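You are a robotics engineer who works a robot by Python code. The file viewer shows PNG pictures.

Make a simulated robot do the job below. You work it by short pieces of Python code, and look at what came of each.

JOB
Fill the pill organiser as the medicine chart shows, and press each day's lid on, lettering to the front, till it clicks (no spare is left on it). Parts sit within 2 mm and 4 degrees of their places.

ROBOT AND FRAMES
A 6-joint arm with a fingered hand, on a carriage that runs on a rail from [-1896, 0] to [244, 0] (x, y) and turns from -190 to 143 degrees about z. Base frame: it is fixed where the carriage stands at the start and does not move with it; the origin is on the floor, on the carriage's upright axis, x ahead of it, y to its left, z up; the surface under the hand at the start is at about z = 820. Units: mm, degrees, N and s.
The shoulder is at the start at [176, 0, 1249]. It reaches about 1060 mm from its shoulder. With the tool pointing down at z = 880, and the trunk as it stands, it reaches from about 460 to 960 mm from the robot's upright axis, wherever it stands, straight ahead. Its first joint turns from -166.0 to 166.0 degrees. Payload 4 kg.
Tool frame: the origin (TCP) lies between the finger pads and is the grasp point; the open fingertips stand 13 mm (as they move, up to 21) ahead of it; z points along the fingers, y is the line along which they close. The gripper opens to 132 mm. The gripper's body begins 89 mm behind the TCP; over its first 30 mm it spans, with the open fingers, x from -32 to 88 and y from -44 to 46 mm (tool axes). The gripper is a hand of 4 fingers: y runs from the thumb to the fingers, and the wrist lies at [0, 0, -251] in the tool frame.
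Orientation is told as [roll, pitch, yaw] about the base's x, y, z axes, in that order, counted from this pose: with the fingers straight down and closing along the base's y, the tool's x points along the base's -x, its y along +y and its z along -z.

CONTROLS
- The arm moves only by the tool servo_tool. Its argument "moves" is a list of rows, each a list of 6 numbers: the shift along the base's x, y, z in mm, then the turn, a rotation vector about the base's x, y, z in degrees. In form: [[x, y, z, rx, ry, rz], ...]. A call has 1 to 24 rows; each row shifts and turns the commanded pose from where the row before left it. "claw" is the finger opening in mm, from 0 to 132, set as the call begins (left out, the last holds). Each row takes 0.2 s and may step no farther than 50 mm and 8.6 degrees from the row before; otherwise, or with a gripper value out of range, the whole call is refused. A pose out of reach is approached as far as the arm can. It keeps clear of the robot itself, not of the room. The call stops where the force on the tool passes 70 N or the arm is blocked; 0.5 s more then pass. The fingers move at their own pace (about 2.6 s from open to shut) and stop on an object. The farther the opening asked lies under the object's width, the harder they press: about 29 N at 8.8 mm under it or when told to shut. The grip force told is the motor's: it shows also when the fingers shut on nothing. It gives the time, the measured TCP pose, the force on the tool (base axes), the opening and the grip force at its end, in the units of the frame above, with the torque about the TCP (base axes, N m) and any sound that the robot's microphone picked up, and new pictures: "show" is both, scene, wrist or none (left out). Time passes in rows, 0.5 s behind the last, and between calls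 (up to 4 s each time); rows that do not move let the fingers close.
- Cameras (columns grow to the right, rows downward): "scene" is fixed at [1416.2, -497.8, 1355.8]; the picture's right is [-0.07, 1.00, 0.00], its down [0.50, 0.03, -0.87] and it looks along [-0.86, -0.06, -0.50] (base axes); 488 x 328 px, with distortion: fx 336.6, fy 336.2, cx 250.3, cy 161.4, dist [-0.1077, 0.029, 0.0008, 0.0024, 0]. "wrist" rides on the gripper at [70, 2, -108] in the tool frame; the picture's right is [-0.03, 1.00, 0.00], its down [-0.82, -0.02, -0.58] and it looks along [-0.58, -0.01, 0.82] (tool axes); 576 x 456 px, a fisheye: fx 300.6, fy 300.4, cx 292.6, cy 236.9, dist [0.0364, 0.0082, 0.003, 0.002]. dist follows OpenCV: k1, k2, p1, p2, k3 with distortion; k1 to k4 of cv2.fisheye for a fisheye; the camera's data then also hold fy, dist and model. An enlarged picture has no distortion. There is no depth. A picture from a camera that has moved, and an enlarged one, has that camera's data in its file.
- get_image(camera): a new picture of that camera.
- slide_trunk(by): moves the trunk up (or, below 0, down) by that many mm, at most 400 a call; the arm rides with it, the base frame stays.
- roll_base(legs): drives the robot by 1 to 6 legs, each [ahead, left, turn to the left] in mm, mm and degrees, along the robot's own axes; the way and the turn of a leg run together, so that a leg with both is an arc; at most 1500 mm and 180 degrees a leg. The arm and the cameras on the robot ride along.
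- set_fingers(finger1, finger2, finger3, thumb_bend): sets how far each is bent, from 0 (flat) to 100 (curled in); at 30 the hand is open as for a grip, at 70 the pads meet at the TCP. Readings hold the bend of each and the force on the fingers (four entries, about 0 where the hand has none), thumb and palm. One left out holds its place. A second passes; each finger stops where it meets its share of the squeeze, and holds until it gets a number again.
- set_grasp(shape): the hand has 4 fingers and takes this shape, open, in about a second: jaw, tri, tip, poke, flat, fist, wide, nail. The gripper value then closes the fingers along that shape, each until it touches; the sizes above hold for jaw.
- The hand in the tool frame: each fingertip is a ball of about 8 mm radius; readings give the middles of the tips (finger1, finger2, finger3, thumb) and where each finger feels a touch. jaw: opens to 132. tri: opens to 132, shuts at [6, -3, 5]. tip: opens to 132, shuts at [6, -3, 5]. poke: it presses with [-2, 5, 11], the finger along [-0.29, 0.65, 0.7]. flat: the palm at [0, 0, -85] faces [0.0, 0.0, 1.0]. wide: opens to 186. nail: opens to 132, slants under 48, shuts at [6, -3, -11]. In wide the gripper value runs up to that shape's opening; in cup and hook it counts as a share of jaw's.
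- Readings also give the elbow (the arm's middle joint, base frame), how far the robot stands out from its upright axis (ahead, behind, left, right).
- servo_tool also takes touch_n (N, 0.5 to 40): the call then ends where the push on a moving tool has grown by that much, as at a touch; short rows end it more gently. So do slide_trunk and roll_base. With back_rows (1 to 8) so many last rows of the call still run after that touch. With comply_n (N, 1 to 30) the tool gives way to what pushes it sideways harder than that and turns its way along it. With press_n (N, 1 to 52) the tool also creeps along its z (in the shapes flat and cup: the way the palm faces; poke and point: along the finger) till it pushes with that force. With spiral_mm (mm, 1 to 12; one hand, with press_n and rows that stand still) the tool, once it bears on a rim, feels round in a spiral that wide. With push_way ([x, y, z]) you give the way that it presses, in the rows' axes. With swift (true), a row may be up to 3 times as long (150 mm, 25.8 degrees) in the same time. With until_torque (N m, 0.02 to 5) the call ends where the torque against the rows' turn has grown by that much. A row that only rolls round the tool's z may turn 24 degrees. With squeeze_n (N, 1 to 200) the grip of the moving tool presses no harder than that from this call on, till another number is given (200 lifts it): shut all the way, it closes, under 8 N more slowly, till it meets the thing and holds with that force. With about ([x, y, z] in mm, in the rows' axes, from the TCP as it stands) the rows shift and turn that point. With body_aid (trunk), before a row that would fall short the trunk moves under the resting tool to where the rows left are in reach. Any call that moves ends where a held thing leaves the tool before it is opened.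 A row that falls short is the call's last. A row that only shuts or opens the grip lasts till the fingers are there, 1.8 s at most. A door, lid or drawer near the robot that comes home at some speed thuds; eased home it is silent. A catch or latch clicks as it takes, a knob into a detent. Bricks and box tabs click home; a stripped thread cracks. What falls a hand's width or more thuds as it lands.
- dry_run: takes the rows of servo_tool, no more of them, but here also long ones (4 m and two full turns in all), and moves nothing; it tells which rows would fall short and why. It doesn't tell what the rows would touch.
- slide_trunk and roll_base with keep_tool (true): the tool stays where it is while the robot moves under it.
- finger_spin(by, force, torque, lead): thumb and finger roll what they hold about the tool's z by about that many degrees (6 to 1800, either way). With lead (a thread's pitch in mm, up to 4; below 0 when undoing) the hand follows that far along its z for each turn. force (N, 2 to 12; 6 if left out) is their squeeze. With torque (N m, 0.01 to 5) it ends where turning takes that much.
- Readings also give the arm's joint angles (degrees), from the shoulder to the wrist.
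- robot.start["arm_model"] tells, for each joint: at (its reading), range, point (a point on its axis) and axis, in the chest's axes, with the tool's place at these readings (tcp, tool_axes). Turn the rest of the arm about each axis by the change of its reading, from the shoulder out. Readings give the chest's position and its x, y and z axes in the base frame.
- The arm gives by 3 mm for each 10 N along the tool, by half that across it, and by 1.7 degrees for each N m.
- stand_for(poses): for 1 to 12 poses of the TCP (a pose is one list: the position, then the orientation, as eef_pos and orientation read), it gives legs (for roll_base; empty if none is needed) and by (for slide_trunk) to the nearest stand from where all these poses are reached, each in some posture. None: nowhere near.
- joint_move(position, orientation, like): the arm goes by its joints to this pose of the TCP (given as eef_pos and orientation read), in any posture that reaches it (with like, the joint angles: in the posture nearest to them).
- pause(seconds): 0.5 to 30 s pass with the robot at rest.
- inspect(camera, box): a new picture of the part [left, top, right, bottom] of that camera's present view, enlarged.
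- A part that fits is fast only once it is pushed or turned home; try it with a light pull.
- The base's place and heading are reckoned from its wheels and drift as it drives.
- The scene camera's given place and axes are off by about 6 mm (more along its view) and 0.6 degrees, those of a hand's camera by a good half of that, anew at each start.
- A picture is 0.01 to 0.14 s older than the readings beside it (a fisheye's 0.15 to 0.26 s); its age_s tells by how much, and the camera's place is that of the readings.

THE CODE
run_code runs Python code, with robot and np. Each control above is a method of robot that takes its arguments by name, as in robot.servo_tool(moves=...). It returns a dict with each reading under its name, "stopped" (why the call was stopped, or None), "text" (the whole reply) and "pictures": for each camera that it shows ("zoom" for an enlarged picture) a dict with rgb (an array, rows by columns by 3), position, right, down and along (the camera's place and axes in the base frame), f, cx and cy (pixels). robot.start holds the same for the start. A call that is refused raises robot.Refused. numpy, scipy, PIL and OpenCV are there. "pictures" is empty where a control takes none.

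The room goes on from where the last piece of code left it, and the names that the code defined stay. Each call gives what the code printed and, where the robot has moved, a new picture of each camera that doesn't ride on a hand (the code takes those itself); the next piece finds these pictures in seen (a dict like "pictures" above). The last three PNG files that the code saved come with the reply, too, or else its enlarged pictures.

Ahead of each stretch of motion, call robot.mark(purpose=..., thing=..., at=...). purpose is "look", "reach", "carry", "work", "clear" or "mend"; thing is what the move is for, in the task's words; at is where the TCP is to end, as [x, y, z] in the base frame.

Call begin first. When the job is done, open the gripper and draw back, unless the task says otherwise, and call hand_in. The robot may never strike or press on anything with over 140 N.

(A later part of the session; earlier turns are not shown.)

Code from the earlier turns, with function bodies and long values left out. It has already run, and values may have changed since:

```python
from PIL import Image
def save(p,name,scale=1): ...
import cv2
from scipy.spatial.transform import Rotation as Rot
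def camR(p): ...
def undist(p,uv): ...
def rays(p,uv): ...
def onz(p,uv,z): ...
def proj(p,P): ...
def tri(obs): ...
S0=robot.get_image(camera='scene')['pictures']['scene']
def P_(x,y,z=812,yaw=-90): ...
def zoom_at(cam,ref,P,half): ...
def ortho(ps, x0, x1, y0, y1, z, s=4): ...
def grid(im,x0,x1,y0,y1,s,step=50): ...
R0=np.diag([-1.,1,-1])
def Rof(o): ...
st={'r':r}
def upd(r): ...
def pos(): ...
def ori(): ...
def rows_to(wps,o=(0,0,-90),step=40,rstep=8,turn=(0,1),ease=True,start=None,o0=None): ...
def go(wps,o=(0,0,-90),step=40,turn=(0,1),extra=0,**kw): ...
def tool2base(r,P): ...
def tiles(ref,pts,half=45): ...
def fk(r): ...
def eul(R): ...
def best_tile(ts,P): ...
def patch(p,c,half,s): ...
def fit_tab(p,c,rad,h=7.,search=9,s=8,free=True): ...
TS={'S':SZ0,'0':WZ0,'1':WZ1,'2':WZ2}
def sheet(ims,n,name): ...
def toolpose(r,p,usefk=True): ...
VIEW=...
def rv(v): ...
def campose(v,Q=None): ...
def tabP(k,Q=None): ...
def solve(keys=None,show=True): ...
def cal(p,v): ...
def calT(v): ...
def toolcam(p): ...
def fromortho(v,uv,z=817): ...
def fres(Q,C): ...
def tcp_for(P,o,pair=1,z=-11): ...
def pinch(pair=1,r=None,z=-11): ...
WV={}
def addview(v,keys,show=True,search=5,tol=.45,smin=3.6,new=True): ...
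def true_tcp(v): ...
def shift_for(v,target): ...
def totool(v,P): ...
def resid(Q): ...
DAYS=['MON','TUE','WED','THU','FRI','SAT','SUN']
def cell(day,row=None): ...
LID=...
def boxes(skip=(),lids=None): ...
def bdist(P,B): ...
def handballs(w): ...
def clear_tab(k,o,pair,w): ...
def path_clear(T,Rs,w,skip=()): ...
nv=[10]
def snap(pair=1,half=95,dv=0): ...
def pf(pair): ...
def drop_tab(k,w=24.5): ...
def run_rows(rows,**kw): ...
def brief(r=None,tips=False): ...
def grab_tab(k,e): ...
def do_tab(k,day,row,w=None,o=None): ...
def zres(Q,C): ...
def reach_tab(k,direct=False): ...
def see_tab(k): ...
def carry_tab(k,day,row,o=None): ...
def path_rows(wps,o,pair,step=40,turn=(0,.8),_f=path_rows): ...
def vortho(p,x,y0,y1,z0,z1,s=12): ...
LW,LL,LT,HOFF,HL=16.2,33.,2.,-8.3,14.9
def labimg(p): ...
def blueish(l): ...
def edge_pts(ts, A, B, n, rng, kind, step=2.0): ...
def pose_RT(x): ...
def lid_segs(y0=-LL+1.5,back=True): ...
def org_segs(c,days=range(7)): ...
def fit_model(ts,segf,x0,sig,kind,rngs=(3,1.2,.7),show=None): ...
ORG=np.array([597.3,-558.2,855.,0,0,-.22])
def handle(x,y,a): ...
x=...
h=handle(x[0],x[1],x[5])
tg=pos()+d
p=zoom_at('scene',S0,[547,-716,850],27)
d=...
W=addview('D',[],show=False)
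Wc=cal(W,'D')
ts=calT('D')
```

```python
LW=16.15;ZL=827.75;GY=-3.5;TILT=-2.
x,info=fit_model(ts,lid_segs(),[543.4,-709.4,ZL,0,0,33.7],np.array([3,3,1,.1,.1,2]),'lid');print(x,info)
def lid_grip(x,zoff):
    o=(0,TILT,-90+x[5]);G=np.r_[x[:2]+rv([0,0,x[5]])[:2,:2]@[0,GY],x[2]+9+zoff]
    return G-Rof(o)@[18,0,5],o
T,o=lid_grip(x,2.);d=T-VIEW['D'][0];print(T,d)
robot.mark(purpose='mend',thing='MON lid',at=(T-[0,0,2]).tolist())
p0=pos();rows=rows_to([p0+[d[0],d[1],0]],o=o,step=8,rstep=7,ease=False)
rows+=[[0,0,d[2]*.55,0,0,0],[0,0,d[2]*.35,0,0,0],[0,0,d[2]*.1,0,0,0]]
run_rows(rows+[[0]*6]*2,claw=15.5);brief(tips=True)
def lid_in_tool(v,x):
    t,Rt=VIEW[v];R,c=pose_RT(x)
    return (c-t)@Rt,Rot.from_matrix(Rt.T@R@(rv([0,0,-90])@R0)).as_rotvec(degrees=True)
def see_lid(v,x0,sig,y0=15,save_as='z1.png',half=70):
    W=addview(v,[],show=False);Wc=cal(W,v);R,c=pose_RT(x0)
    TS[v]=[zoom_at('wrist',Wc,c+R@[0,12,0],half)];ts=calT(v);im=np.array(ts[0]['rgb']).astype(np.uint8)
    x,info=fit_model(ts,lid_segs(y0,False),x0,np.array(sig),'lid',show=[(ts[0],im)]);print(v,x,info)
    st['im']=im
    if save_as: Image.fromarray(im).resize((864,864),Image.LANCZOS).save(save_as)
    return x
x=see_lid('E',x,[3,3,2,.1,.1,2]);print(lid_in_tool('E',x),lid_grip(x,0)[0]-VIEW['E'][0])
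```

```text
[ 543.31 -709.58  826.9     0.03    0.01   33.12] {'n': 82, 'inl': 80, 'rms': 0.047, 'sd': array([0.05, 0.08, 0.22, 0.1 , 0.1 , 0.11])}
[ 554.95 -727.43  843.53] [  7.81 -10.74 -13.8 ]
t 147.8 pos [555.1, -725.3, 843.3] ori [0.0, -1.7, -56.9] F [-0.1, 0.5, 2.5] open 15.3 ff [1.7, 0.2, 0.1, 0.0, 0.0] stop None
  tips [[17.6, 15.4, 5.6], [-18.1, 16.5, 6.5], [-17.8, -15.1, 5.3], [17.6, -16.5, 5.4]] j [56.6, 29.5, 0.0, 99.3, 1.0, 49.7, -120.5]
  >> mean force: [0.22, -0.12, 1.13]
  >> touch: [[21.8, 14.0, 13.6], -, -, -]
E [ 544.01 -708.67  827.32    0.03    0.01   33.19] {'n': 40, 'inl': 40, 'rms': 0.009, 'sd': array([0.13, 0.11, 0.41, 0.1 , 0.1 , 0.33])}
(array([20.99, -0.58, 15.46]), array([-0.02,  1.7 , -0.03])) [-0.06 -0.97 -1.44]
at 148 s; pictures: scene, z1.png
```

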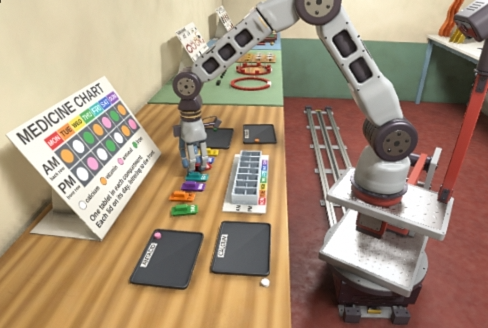

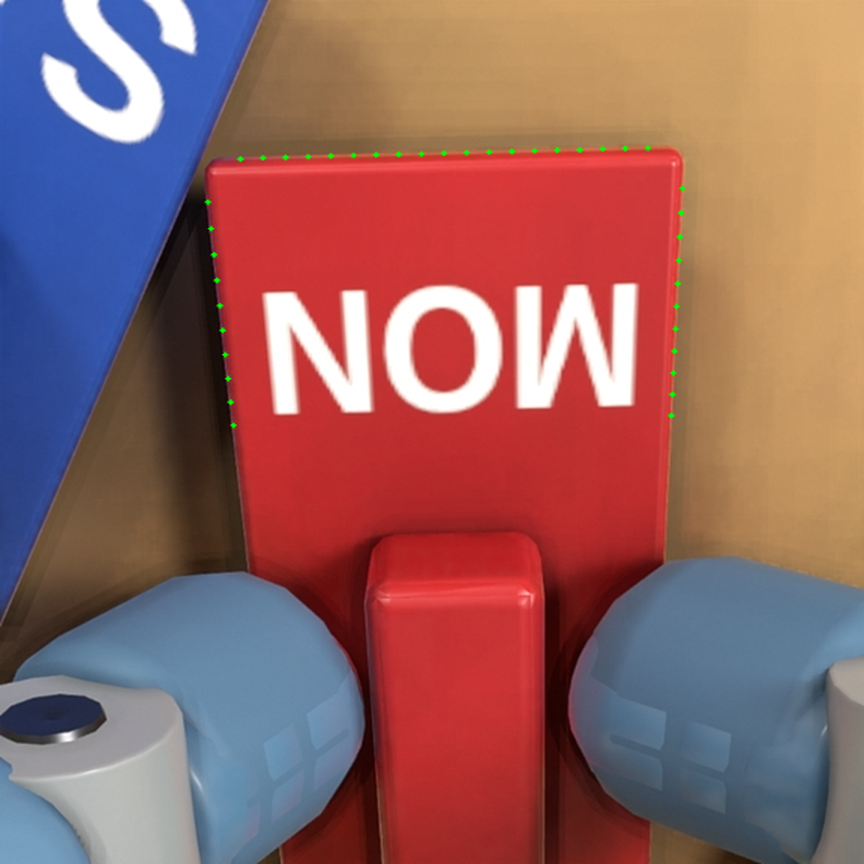

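```python
upd(robot.servo_tool(moves=[[0]*6]*2,claw=0,squeeze_n=10,press_n=2));brief(tips=True);print(st['r']['grip_force'])
x=see_lid('F',x,[3,3,2,2,2,3],save_as='z0.png');print(lid_in_tool('F',x))
robot.mark(purpose='carry',thing='MON lid',at=[699,-580,878])
upd(robot.servo_tool(moves=[[0,0,4,0,0,0],[0,0,9,0,0,0],[0,0,14,0,0,0]]));brief(tips=True)
x1=x.copy();x1[2]+=27
x=see_lid('G',x1,[3,3,3,4,4,3]);print(lid_in_tool('G',x))
p=zoom_at('scene',S0,[547,-716,870],27);save(p,'z2.png',2)
```

```text
t 149.0 pos [555.1, -725.3, 843.6] ori [0.0, -1.6, -56.9] F [0.3, -0.6, 0.5] open 6.4 ff [1.3, 0.1, 0.1, 0.0, 1.2] stop None
  tips [[18.0, 13.7, 5.1], [-18.3, 5.7, 5.6], [-18.3, -8.0, 6.0], [17.7, -14.7, 5.7]] j [56.6, 29.5, 0.0, 99.3, 0.9, 49.7, -120.4]
  >> mean force: [-0.07, -0.12, 1.32]
  >> touch: [[20.5, 8.7, 10.0], -, -, [21.4, -17.1, 13.9]]
9.3
F [ 544.1  -708.44  827.65    0.17    0.05   33.43] {'n': 40, 'inl': 40, 'rms': 0.012, 'sd': array([0.13, 0.11, 0.79, 1.74, 1.87, 0.39])}
(array([21.03, -0.26, 15.33]), array([ 0.  ,  1.78, -0.27]))
t 150.0 pos [556.6, -725.7, 870.3] ori [-0.2, -1.8, -57.0] F [-0.4, -0.3, -0.4] open 4.7 ff [9.1, 0.0, 0.0, 0.0, 9.0] stop None
  tips [[18.9, 11.2, 5.2], [-18.7, 3.8, 4.7], [-17.6, -7.3, 4.8], [17.7, -11.9, 5.1]] j [56.6, 27.5, 0.0, 98.0, 0.9, 53.0, -120.4]
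  >> touch: [[19.1, 5.7, 5.0], -, -, [18.2, -6.8, 5.3]]
G [ 545.08 -708.45  854.51   -0.11   -0.31   33.04] {'n': 40, 'inl': 40, 'rms': 0.009, 'sd': array([0.13, 0.11, 1.23, 2.87, 3.19, 0.48])}
(array([20.94, -0.13, 15.2 ]), array([-0.45,  1.62,  0.01]))
at 150 s; pictures: scene, z0.png, z1.png, z2.png
```

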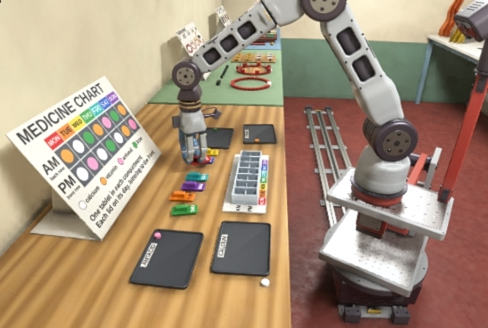

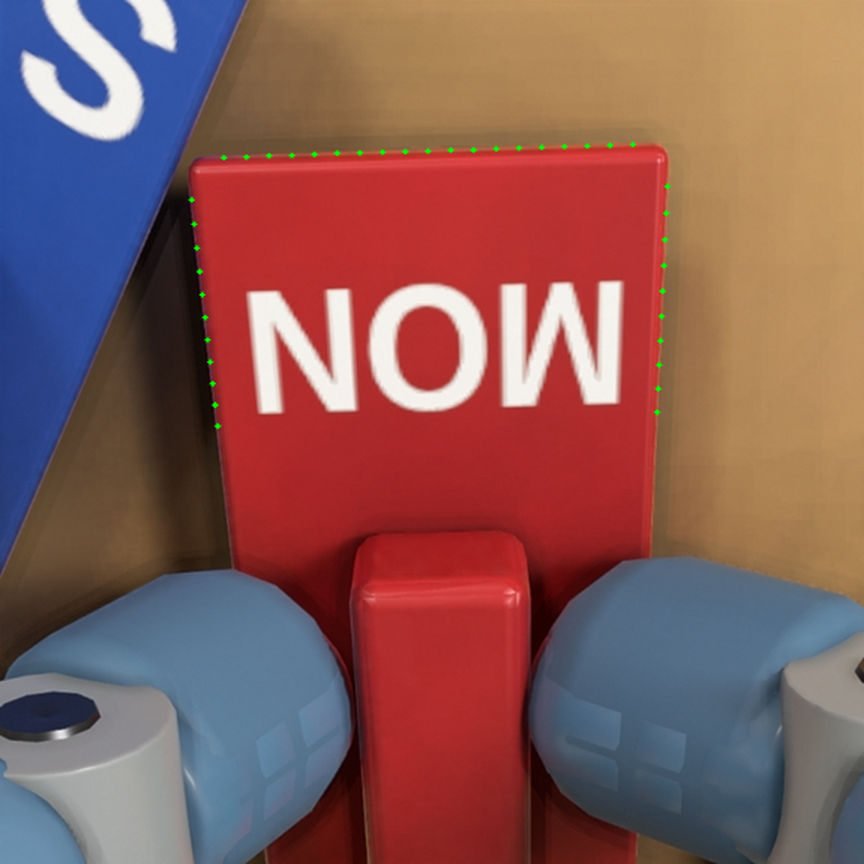

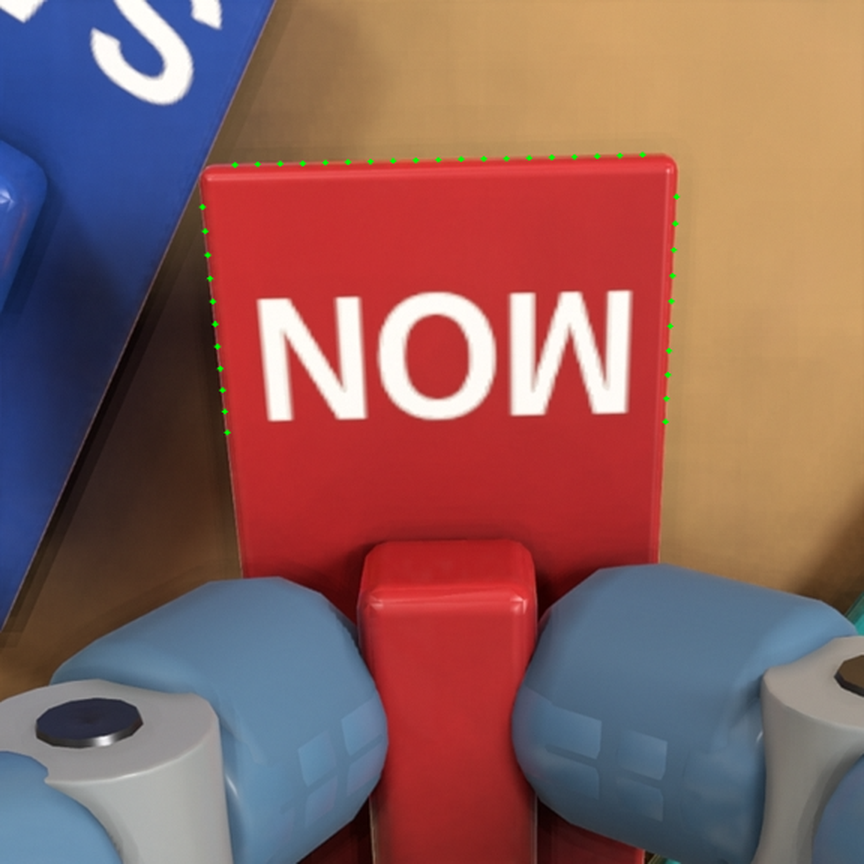

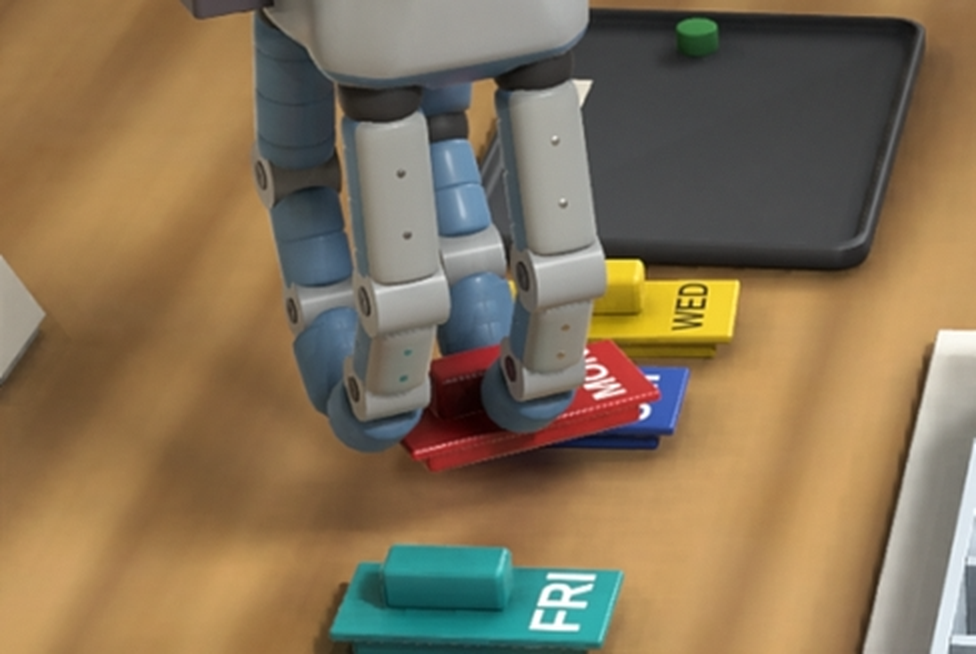

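```python
def tool_for_lid(v,x,target):
    # TCP place and orientation that bring the lid, as seen in view v, to the target pose
    t,Rt=VIEW[v];R,c=pose_RT(x);Rg,cg=pose_RT(target);D=Rg@R.T
    return cg+D@(t-c),D@Rt
def slot(day,dz,O=None):
    O=ORG if O is None else O;R,t=pose_RT(O)
    return np.r_[t+R@[(3-DAYS.index(day))*34.,0,0]+[0,0,dz],0,0,O[5]]
xl=x.copy();xl[3:5]=0
T,Rt=tool_for_lid('G',xl,slot('MON',12));o=eul(Rt);print(T,o)
robot.mark(purpose='carry',thing='MON lid',at=(T-[0,0,10]).tolist())
p0=pos();dn=(T-p0)*[1,1,0];dn/=np.linalg.norm(dn)
rows=rows_to([p0+dn*25+[0,0,24],T-dn*22+[0,0,14],T+[0,0,4],T],o=o,step=36,turn=(.1,.8))
run_rows(rows+[[0]*6]*3);brief(tips=True)
def hand_spheres():
    S=[]
    for (xx,yy,zz) in st['r']['fingertips']:
        sg=np.sign(yy);b=abs(yy);xx=18*np.sign(xx)
        ch=[(b,5,9.5),(b+14,-11,10),(b+28,-42,12),(38,-95,14)]
        for i in range(3):
            for t in np.linspace(0,1,6):
                y_,z_,r_=np.array(ch[i])*(1-t)+np.array(ch[i+1])*t
                for dx in (-4,4): S.append((xx+dx,sg*y_,z_,r_))
    return np.array(S)
VISF=[None]
def make_vis(v,lid=None):
    t,Rt=VIEW[v];H=hand_spheres();C=t+H[:,:3]@Rt.T;cam=campose(v)[0]
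    def f(X):
        d=X-cam;L=np.linalg.norm(d);d/=L;s=(C-cam)@d
        if (np.linalg.norm(C-cam-s[:,None]*d,axis=1)<H[:,3]+.5).any(): return False
        if lid is not None:
            R,c=pose_RT(lid);dl=R.T@d;ol=R.T@(cam-c)
            for z,hx,hy in ((0,LW+1.5,LL+1.5),(-8,15.8,30)):
                q=ol+dl*(z-ol[2])/dl[2]
                if abs(q[0])<hx and abs(q[1])<hy: return False
        return True
    return f
_edge0=edge_pts
def edge_pts(ts,A,B,n,rng,kind,step=2.):
    out=_edge0(ts,A,B,n,rng,kind,step)
    return [e for e in out if VISF[0] is None or VISF[0](e[2])]
x=see_lid('H',slot('MON',12),[3,3,3,3,3,3]);print(lid_in_tool('H',x))
Wc=cal(WV['H'],'H');save(Wc,'w.png',2)
TS['Ho']=[zoom_at('wrist',Wc,slot('MON',0)[:3]+[dx,dy,0],70) for dx,dy in ((-25,25),(-75,22),(0,48))];ts=[cal(p,'H') for p in TS['Ho']]
VISF[0]=make_vis('H',x);ims=[np.array(p['rgb']).astype(np.uint8) for p in ts]
xo,info=fit_model(ts,lambda c:org_segs(c,(1,2,3)),ORG,np.array([3,3,3,.15,.15,.3]),'rim',rngs=(1.8,1,.6),show=list(zip(ts,ims)));VISF[0]=None
print(xo,info,'slot',slot('MON',0,xo),'lid-slot',x-slot('MON',0,xo));sheet(ims,3,'z2.png')
```

```text
[ 699.39 -579.06  882.82] [ -0.15  -1.73 -90.21]
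t 152.3 pos [698.4, -578.3, 882.4] ori [0.0, -1.7, -90.1] F [0.1, 0.0, -0.3] open 4.7 ff [9.1, 0.0, 0.0, 0.1, 9.0] stop None
  tips [[18.9, 11.2, 5.2], [-18.7, 3.8, 4.7], [-17.6, -7.3, 4.8], [17.7, -11.9, 5.1]] j [36.4, 13.9, 0.0, 117.3, -1.0, 47.3, -65.8]
  >> mean force: [0.5, 0.03, -0.58]
  >> touch: [[18.7, 6.1, 4.8], -, -, [18.1, -7.1, 5.2]]
H [ 698.89 -558.24  866.85   -0.26   -0.13   -0.09] {'n': 39, 'inl': 39, 'rms': 0.007, 'sd': array([0.15, 0.09, 1.06, 2.44, 2.63, 0.44])}
(array([20.9 , -0.06, 15.08]), array([-0.11,  1.44,  0.03]))
[ 597.03 -557.33  853.59    0.03    0.     -0.26] {'n': 188, 'inl': 188, 'rms': 0.05, 'sd': array([0.15, 0.06, 0.22, 0.12, 0.14, 0.07])} slot [ 699.03 -557.8   853.58    0.      0.     -0.26] lid-slot [-0.14 -0.44 13.27 -0.26 -0.13  0.17]
at 152 s; pictures: scene, z1.png, w.png, z2.png
```

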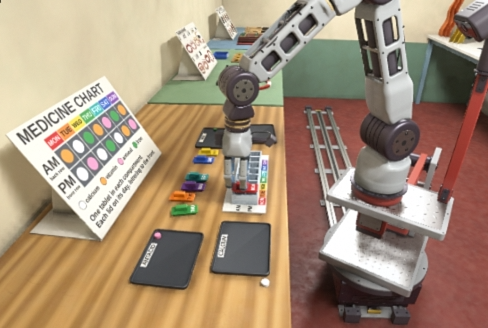

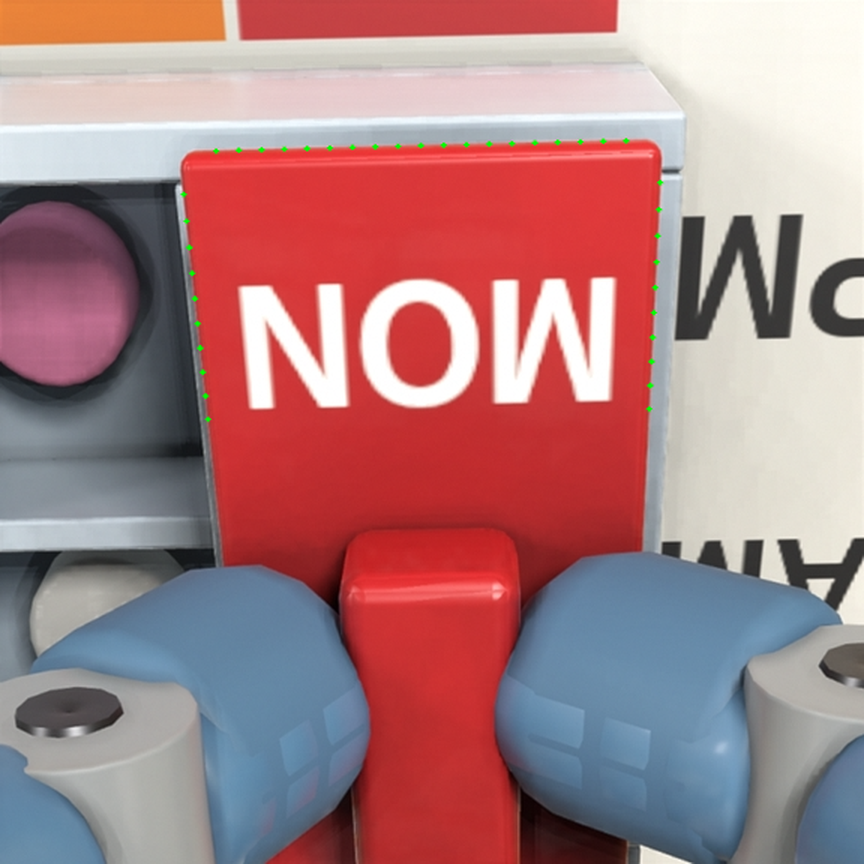

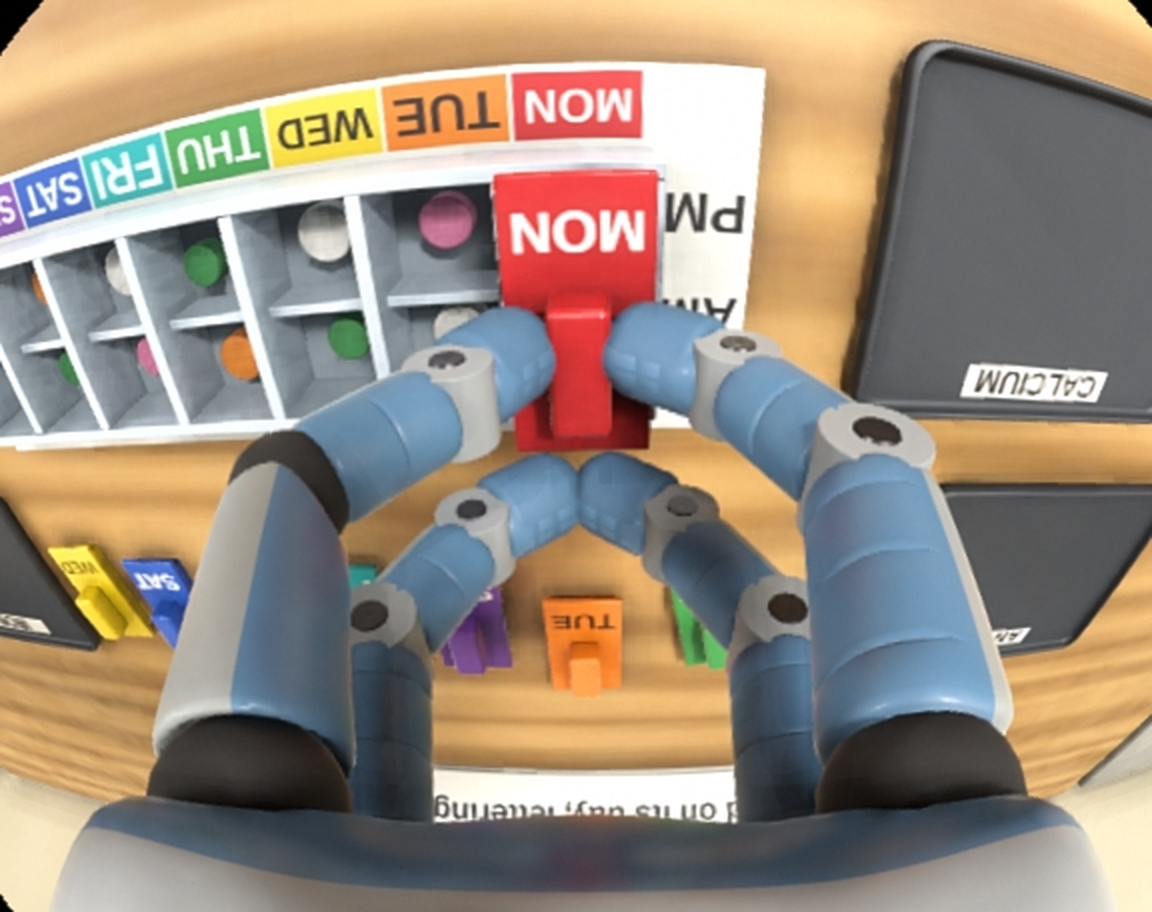

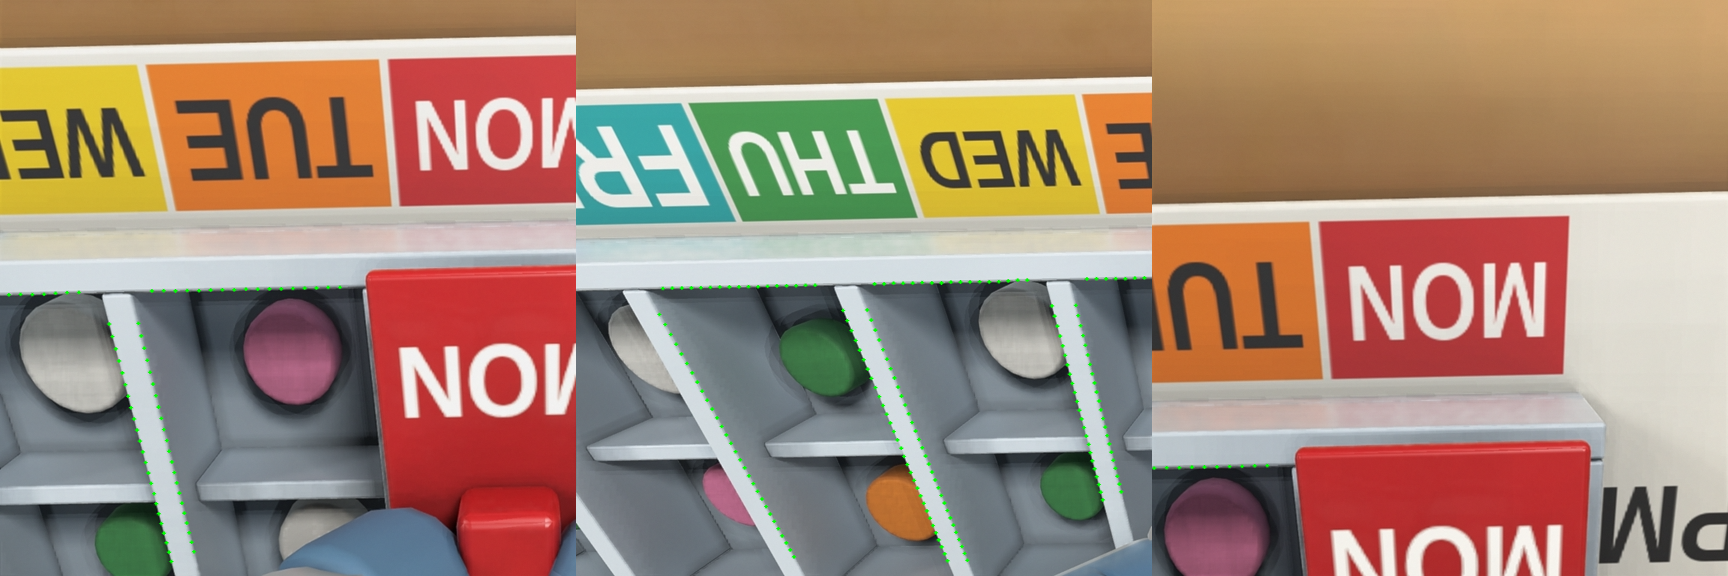

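```python
def see_org(v,day,x,days,show='z2.png'):
    Wc=cal(WV[v],v);i=DAYS.index(day);sg=np.sign(i-np.mean(days))
    raw=[zoom_at('wrist',Wc,slot(day,0)[:3]+[dx,dy,0],70) for dx,dy in ((25*sg,25),(75*sg,22))];ts=[cal(p,v) for p in raw]
    VISF[0]=make_vis(v,x);ims=[np.array(p['rgb']).astype(np.uint8) for p in ts]
    try: xo,info=fit_model(ts,lambda c:org_segs(c,days),ORG+[0,0,-.8,0,0,0],np.array([3,3,3,.15,.15,.3]),'rim',rngs=(1.8,1,.6),show=list(zip(ts,ims)))
    finally: VISF[0]=None
    d=x-slot(day,0,xo);print(' org',xo,info['n'],info['inl'],info['rms'],'lid-slot',d)
    if show: sheet(ims,2,show)
    return xo,d
robot.mark(purpose='work',thing='MON lid',at=(pos()+[0,0,-11]).tolist())
upd(robot.servo_tool(moves=[[.14,.44,-3,0,0,0],[0,0,-3,0,0,0],[0,0,-2,0,0,0],[0,0,-1.5,0,0,0],[0]*6,[0]*6],touch_n=3));brief(tips=True)
x=see_lid('I',slot('MON',0)*[1,1,0,1,1,1]+[0,0,x[2]+pos()[2]-882.4,0,0,0],[3,3,3,3,3,3]);print(lid_in_tool('I',x))
xo,d=see_org('I','MON',x,(1,2,3),None)
p=zoom_at('scene',S0,[710,-558,860],27);save(p,'z2.png',2)
```

```text
t 154.1 pos [698.3, -578.9, 876.3] ori [0.0, -1.6, -90.1] F [0.0, -0.1, 1.1] open 4.7 ff [9.7, 0.0, 0.0, 0.0, 10.0] stop stopped in row 6: the force on the tool changed by as much as was asked; the commanded pose now lies on the row's line, as far along as the tool got
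  tips [[18.9, 11.2, 5.2], [-18.7, 3.8, 4.7], [-17.6, -7.3, 4.8], [17.7, -11.9, 5.1]] j [36.4, 14.6, 0.0, 117.8, -1.0, 46.1, -65.9]
  >> mean force: [-0.29, -0.18, 2.44]
  >> touch: [[19.8, 6.9, 5.4], -, -, [19.1, -7.9, 6.3]]
  >> stopped in row 6: the force on the tool changed by as much as was asked; the commanded pose now lies on the row's line, as far along as the tool got
I [ 698.74 -558.31  859.87   -0.32   -0.22   -0.25] {'n': 39, 'inl': 39, 'rms': 0.007, 'sd': array([0.15, 0.09, 1.06, 2.44, 2.64, 0.44])}
(array([20.92, -0.01, 14.97]), array([-0.2,  1.3,  0.2]))
 org [ 596.99 -557.2   855.43    0.02   -0.06   -0.3 ] 194 194 0.049 lid-slot [-0.24 -0.58  4.34 -0.32 -0.22  0.05]
at 154 s; pictures: scene, z1.png, z2.png
```

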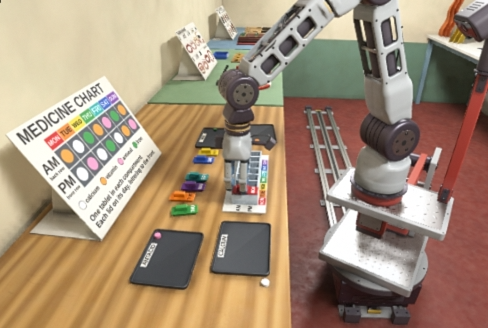

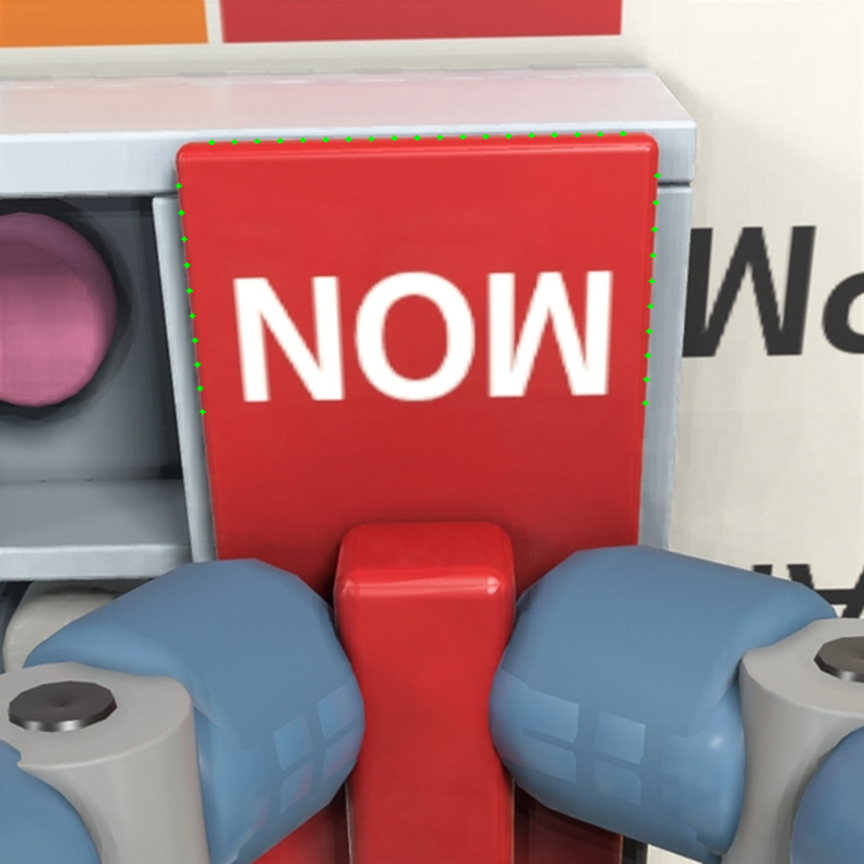

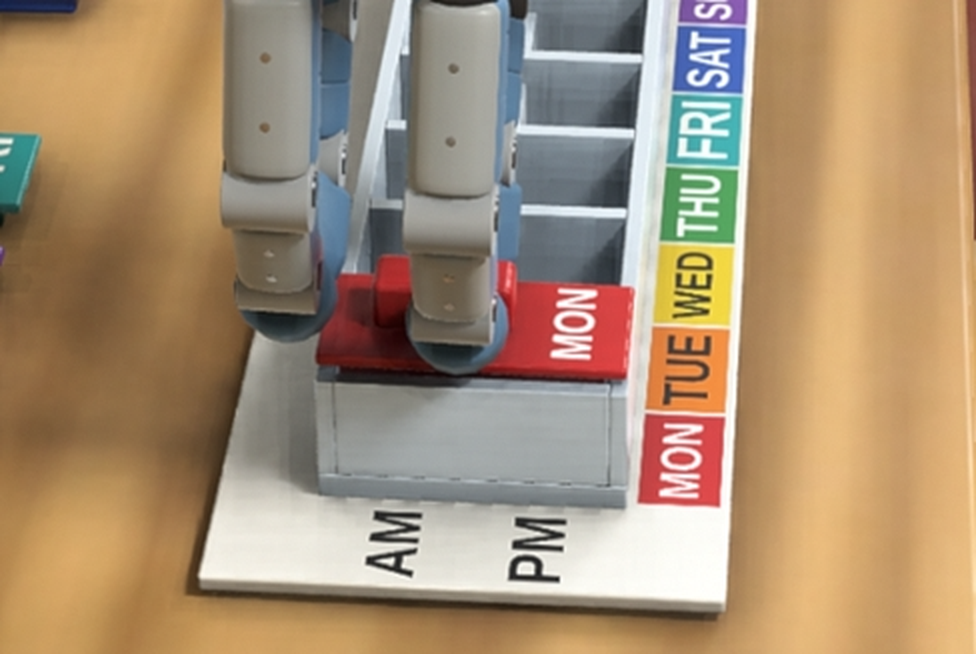

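```python
upd(robot.servo_tool(moves=[[0,.3,0,0,0,0]]+[[0]*6]*4,press_n=14,push_way=[0,0,-1]));brief(tips=True)
x=see_lid('J',x+[0,0,-2,0,0,0],[3,3,3,3,3,3]);print(lid_in_tool('J',x))
xo,d=see_org('J','MON',x,(1,2,3),None)
p=zoom_at('scene',S0,[710,-558,860],27);save(p,'z2.png',2)
```

```text
t 155.4 pos [698.4, -579.8, 872.9] ori [-0.1, -1.4, -90.0] F [-0.8, 1.9, 15.4] open 5.0 ff [16.8, 0.0, 0.1, 0.0, 19.9] stop None
  tips [[18.8, 11.9, 4.5], [-18.7, 3.8, 4.7], [-17.6, -7.3, 4.8], [17.7, -11.9, 5.1]] j [36.4, 15.0, 0.0, 117.7, -0.9, 46.2, -65.9]
  >> mean force: [-0.39, 0.73, 11.36]
  >> touch: [[19.6, 8.3, 7.8], -, -, [20.9, -10.5, 9.7]]
  >> heard: snap
J [ 699.05 -558.43  857.67   -0.22   -0.25   -0.07] {'n': 40, 'inl': 40, 'rms': 0.006, 'sd': array([0.15, 0.09, 1.05, 2.43, 2.64, 0.43])}
(array([21.02,  0.25, 14.52]), array([-0.35,  1.19,  0.14]))
 org [ 597.06 -557.78  854.41    0.01   -0.03   -0.21] 193 193 0.048 lid-slot [-0.01 -0.28  3.21 -0.22 -0.25  0.14]
at 155 s; pictures: scene, z1.png, z2.png
```

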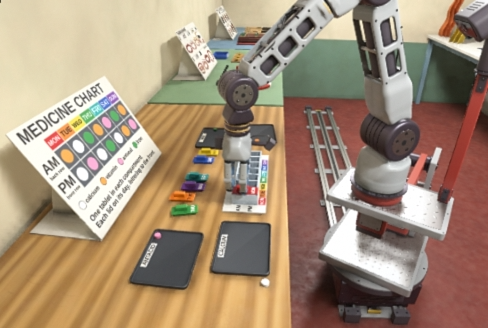

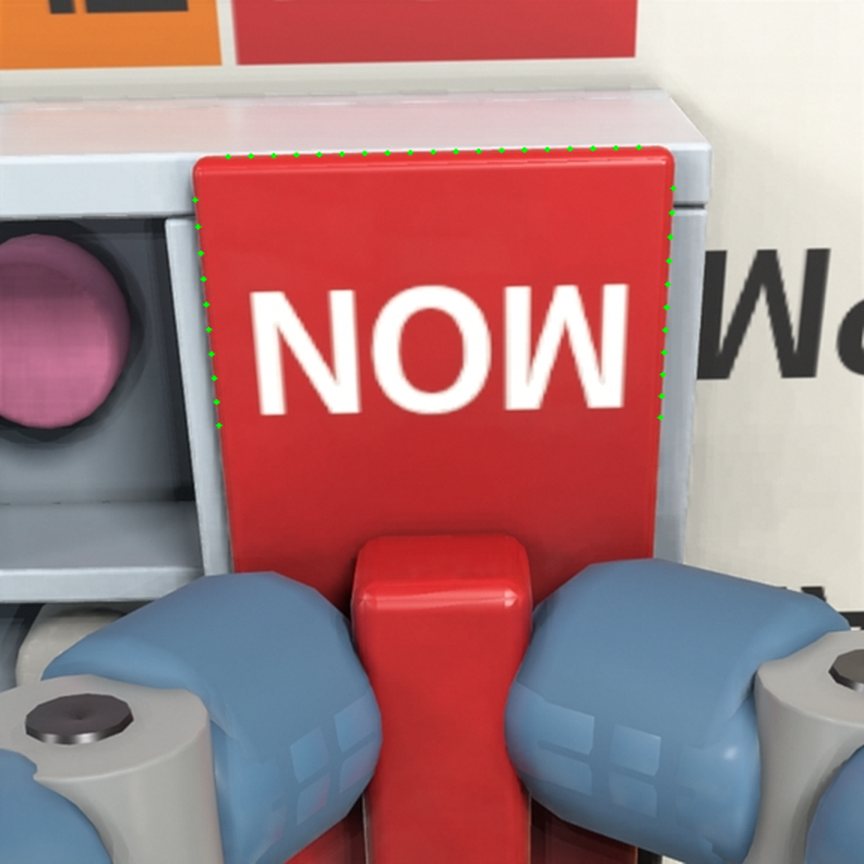

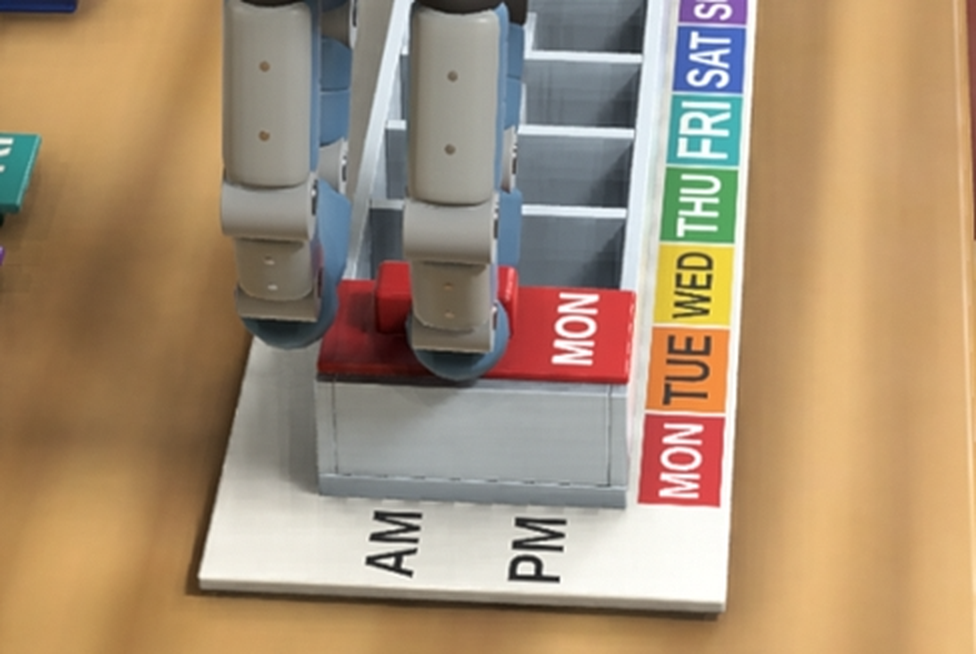

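```python
upd(robot.servo_tool(moves=[[0,0,2.5,0,0,0],[0,0,2,0,0,0],[0]*6,[0]*6,[0]*6]));brief()
```

```text
t 156.5 pos [698.5, -579.8, 873.2] ori [-0.1, -1.6, -89.9] F [-0.1, 0.6, 3.2] open 4.9 ff [11.2, 0.0, 0.0, 0.0, 12.9] stop None
  >> mean force: [0.35, 0.97, 3.81]
  >> touch: [[19.2, 6.7, 4.9], -, -, [19.9, -9.2, 7.1]]
at 157 s; pictures: scene
```

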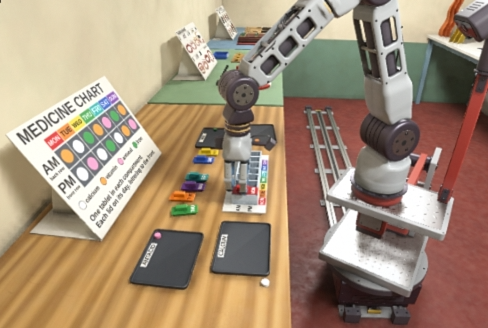

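```python
upd(robot.servo_tool(moves=[[0,0,2.4,0,0,0],[0]*6,[0]*6,[0]*6]));brief()
x=see_lid('K',x,[3,3,3,3,3,3]);print(lid_in_tool('K',x))
xo,d=see_org('K','MON',x,(1,2,3),None)
p=zoom_at('scene',S0,[710,-558,860],27);save(p,'z2.png',2)
```

```text
t 157.4 pos [698.1, -578.0, 874.5] ori [0.0, -1.7, -89.9] F [1.3, 0.0, -1.5] open 4.8 ff [8.7, 0.0, 0.0, 0.0, 9.3] stop None
  >> mean force: [1.14, -0.25, -1.57]
  >> touch: [[17.2, 6.5, 4.8], -, -, [18.5, -8.3, 5.6]]
K [ 699.23 -557.91  858.37    0.11   -0.23   -0.01] {'n': 41, 'inl': 41, 'rms': 0.004, 'sd': array([0.15, 0.08, 1.05, 2.41, 2.58, 0.43])}
(array([21.01,  0.02, 15.11]), array([-0.23,  1.84,  0.06]))
 org [ 597.2  -557.31  855.1    -0.     -0.04   -0.18] 193 193 0.049 lid-slot [ 0.03 -0.27  3.2   0.11 -0.23  0.18]
at 157 s; pictures: scene, z1.png, z2.png
```

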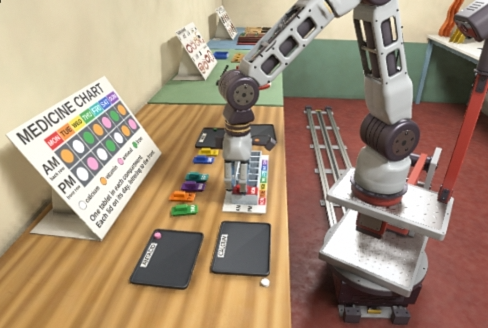

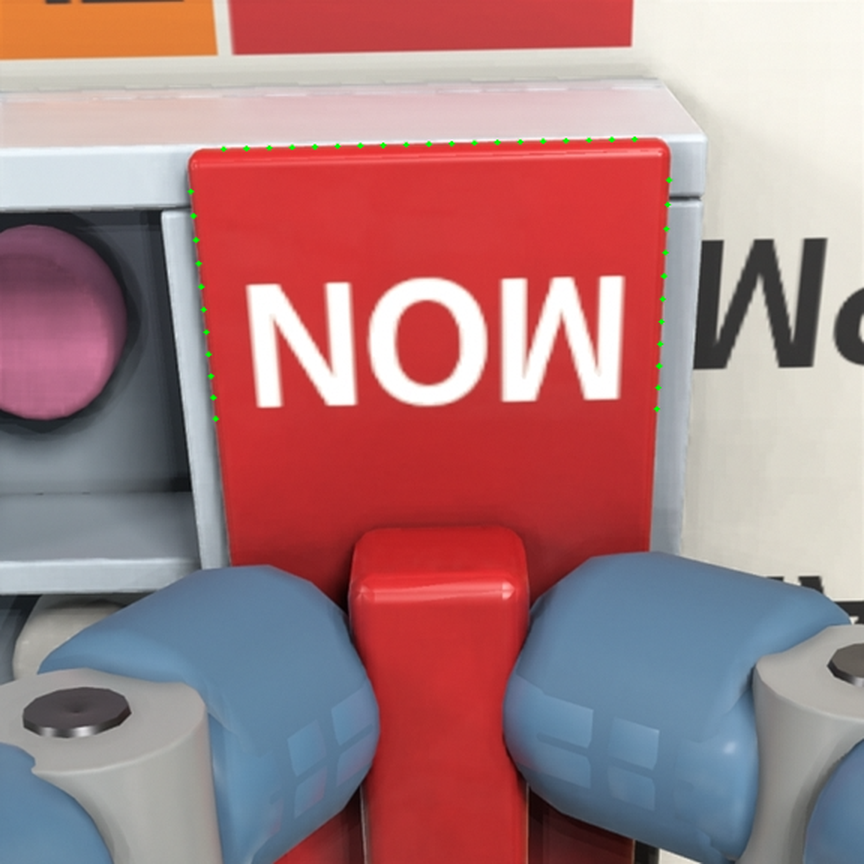

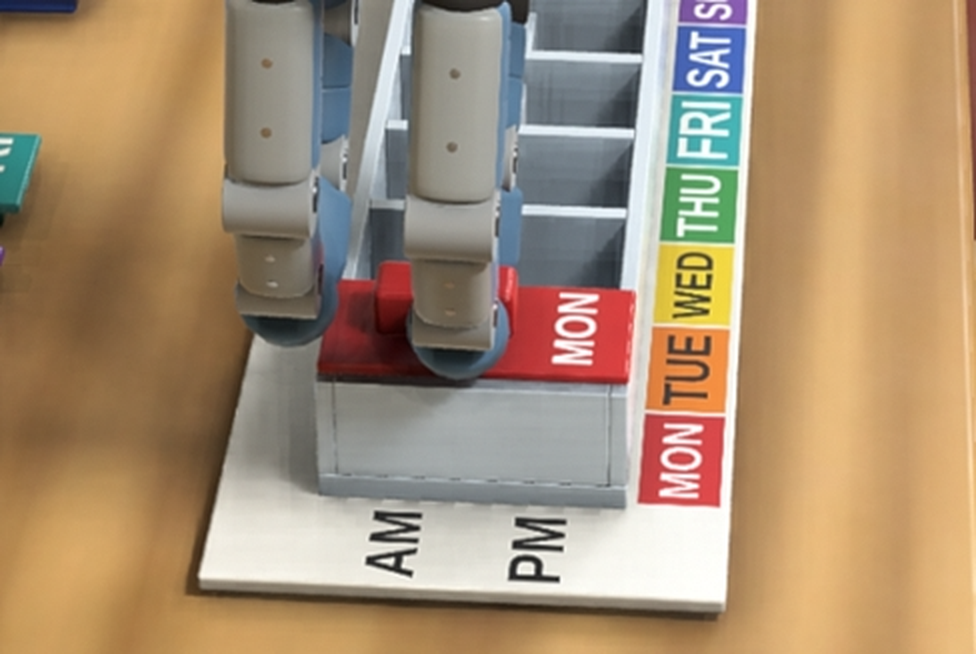

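```python
SEAT=np.array([0.0,-.27])
def smooth_rows(wps,o,step=40,turn=(0,1),zw=2.,pre=0):
    pts=np.array([pos()]+[np.array(w,float) for w in wps])
    for _ in range(2):
        q=[pts[0]]
        for i in range(1,len(pts)-1):
            a,b=pts[i-1]-pts[i],pts[i+1]-pts[i];la,lb=np.linalg.norm(a),np.linalg.norm(b)
            q+=[pts[i]+a/la*min(.25*la,7),pts[i]+b/lb*min(.25*lb,7)]
        pts=np.array(q+[pts[-1]])
    wl=np.linalg.norm(np.diff(pts,axis=0)*[1,1,zw],axis=1);L=np.r_[0,np.cumsum(wl)]
    dr=(Rot.from_euler('xyz',o,degrees=True)*Rot.from_euler('xyz',ori(),degrees=True).inv()).as_rotvec(degrees=True)
    for n in range(3,60):
        w=np.ones(n);w[0]=.4;w[-1]=.35
        if n>=5: w[1]=.7;w[-2]=.7;w[-1]=.3
        f=np.r_[0,np.cumsum(w)/w.sum()];g=np.clip((f-turn[0])/(turn[1]-turn[0]),0,1)
        if np.diff(f).max()*L[-1]<=step and np.diff(g).max()*np.linalg.norm(dr)<=7: break
    Q=np.array([np.interp(f*L[-1],L,pts[:,i]) for i in range(3)]).T
    return np.c_[np.diff(Q,axis=0),np.diff(g)[:,None]*dr].round(3).tolist()
def nview(): nv[0]+=1;return 'L'+str(nv[0])
def lid_grip(x,zoff):
    o=(0,TILT,-90+x[5]);G=np.r_[x[:2]+rv([0,0,x[5]])[:2,:2]@[0,GY],x[2]+10.2+zoff]
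    return G-Rof(o)@[18,0,5],o
def keep(): st['vis'].append(cv2.resize(st['im'],(440,440),interpolation=cv2.INTER_AREA))
def lid_reach(day,prev):
    st['vis']=[];x=np.array([*LID[day][:2],ZL,0,0,LID[day][2]]);T,o=lid_grip(x,13.)
    robot.mark(purpose='clear',thing=prev+' lid',at=(pos()+[0,0,18]).tolist())
    upd(robot.servo_tool(moves=[[0]*6],claw=15.5));brief()
    robot.mark(purpose='reach',thing=day+' lid',at=(T-[0,0,13]).tolist())
    p0=pos();dn=(T-p0)*[1,1,0];D=np.linalg.norm(dn);dn/=D
    rows=smooth_rows([p0+[0,0,20],p0+dn*D*.45+[0,0,20],T-dn*10+[0,0,16],T],o,step=46,turn=(.25,.85))
    run_rows(rows+[[0]*6]*3);brief()
    v=nview();x=see_lid(v,x,[3,3,1.5,.1,.1,2],save_as=None,y0=13);keep()
    assert np.linalg.norm(x[:2]-LID[day][:2])<3.5
    return v,x
def lid_take(day,v,x):
    T,o=lid_grip(x,.3);d=T-VIEW[v][0];dr=(Rot.from_euler('xyz',o,degrees=True)*Rot.from_matrix(VIEW[v][1]@R0.T).inv()).as_rotvec(degrees=True)
    print(' correct',d,dr)
    rows=[[d[0],d[1],-1.5,*dr],[0,0,(d[2]+1.5)*.5,0,0,0],[0,0,(d[2]+1.5)*.35,0,0,0],[0,0,(d[2]+1.5)*.15,0,0,0]]
    upd(robot.servo_tool(moves=np.array(rows).round(3).tolist()+[[0]*6]*2));brief()
    v=nview();x=see_lid(v,x,[3,3,1.5,.1,.1,2],save_as=None);c,r_=lid_in_tool(v,x);print(' in tool',c,r_)
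    assert abs(c[1])<1.8 and abs(c[0]-21)<3
    if c[2]>16.0: upd(robot.servo_tool(moves=[[0]*6]*2,press_n=2));brief()
    upd(robot.servo_tool(moves=[[0]*6]*3,claw=0,squeeze_n=10,press_n=2));brief(tips=True)
    v=nview();x=see_lid(v,x,[3,3,2,.3,.3,3],save_as=None);c,r_=lid_in_tool(v,x);print(' in tool',c,r_);keep()
    assert c[2]<16.3 and abs(r_[2])<3
    return v,x
def lid_carry(day,v,x,org):
    xl=x.copy();xl[3:5]=0;goal=slot(day,12.5);goal[:2]+=SEAT
    T,Rt=tool_for_lid(v,xl,goal);o=eul(Rt)
    robot.mark(purpose='carry',thing=day+' lid',at=(T-[0,0,9]).tolist())
    p0=pos();T=T+(p0-VIEW[v][0])*.0;dn=(T-p0)*[1,1,0];dn/=np.linalg.norm(dn)
    rows=smooth_rows([p0+[0,0,24],np.r_[(p0+dn*30)[:2],T[2]+14],T-dn*10+[0,0,16],T],o,step=42,turn=(.2,.8))
    run_rows(rows+[[0]*6]*3);brief();assert min(pf(1))>5
    return lid_look(day,v,xl,org)
def carried(v,x,v2):
    t,Rt=VIEW[v];t2,R2=VIEW[v2];R,c=pose_RT(x);D=R2@Rt.T
    return np.r_[t2+D@(c-t),Rot.from_matrix(D@R).as_euler('xyz',degrees=True)]
def lid_look(day,v,x,org):
    v2=nview();W=addview(v2,[],show=False);Wc=cal(W,v2);x0=carried(v,x,v2);R,c=pose_RT(x0)
    TS[v2]=[zoom_at('wrist',Wc,c+R@[0,12,0],70)];ts=calT(v2);im=np.array(ts[0]['rgb']).astype(np.uint8)
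    x2,info=fit_model(ts,lid_segs(15,False),x0,np.array([1,1,1,1.5,1.5,2]),'lid',rngs=(1.2,.6,.5),show=[(ts[0],im)]);st['im']=im;keep()
    print(' lid',x2,'moved in hand',x2-x0,info['n'],info['inl'],info['rms'])
    xo,d=org(v2,day,x2)
    return v2,x2,d
def by_rim(v,day,x):
    i=DAYS.index(day);return see_org(v,day,x,tuple(range(i+1,min(7,i+4))),None)
v,x=lid_reach('TUE','MON');v,x=lid_take('TUE',v,x);v,x,d=lid_carry('TUE',v,x,by_rim);sheet(st['vis'],3,'t.png')
```

```text
t 158.9 pos [697.7, -580.4, 874.8] ori [0.0, -1.7, -89.9] F [-0.6, -0.5, -0.6] open 15.8 ff [0.0, 0.0, 0.0, 0.0, 0.0] stop None
  >> mean force: [0.17, 0.22, -0.69]
t 161.2 pos [699.1, -748.1, 856.6] ori [0.0, -1.9, -89.5] F [-0.4, -0.1, 0.1] open 15.9 ff [0.0, 0.1, 0.0, 0.1, 0.0] stop None
  >> mean force: [0.02, 0.0, -0.18]
L38 [ 697.67 -727.16  827.99    0.      0.      0.55] {'n': 43, 'inl': 43, 'rms': 0.009, 'sd': array([0.13, 0.08, 0.41, 0.1 , 0.1 , 0.32])}
 correct [ -1.15  -0.5  -12.02] [-0.08  0.04  0.04]
t 162.5 pos [697.9, -748.5, 843.0] ori [0.0, -1.9, -89.5] F [0.5, 0.8, -0.5] open 15.9 ff [0.0, 0.0, 0.0, 0.0, 0.0] stop None
  >> mean force: [-0.33, 0.12, -0.22]
L39 [ 697.36 -727.48  827.07   -0.     -0.      0.55] {'n': 39, 'inl': 39, 'rms': 0.011, 'sd': array([0.15, 0.08, 0.41, 0.1 , 0.1 , 0.34])}
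 in tool [21.24 -0.16 15.75] [ 0.03  1.91 -0.05]
t 165.0 pos [696.9, -748.9, 844.6] ori [0.0, -1.9, -89.5] F [-0.3, 0.6, 2.4] open 6.4 ff [8.8, 0.1, 0.0, 0.0, 10.6] stop None
  tips [[18.2, 12.1, 3.4], [-18.9, 5.2, 3.9], [-18.1, -6.4, 3.7], [17.9, -11.0, 5.2]] j [42.9, 34.8, 0.0, 89.8, -0.7, 53.6, -73.1]
  >> mean force: [0.0, -0.13, 1.63]
  >> touch: [[18.5, 7.8, 5.2], -, -, [19.3, -8.7, 7.5]]
L40 [ 697.96 -727.5   828.47    0.01   -0.      0.48] {'n': 39, 'inl': 39, 'rms': 0.012, 'sd': array([0.15, 0.08, 0.43, 0.3 , 0.3 , 0.34])}
 in tool [21.2   0.72 14.75] [0.01 1.91 0.01]
t 167.5 pos [663.5, -578.9, 880.8] ori [0.1, -1.9, -90.0] F [0.5, -0.4, -0.1] open 6.4 ff [8.2, 0.1, 0.0, 0.1, 8.2] stop None
  >> mean force: [0.18, -0.1, -0.33]
  >> touch: [[17.5, 6.6, 4.8], -, -, [18.6, -6.5, 4.7]]
 lid [ 665.25 -557.93  864.92   -0.12   -0.16   -0.05] moved in hand [ 0.02 -0.05 -0.01 -0.03 -0.05 -0.05] 41 41 0.006
 org [ 596.71 -558.14  854.67    0.01   -0.02   -0.2 ] 197 197 0.052 lid-slot [ 0.54  0.44 10.23 -0.12 -0.16  0.15]
at 168 s; pictures: scene, t.png
```

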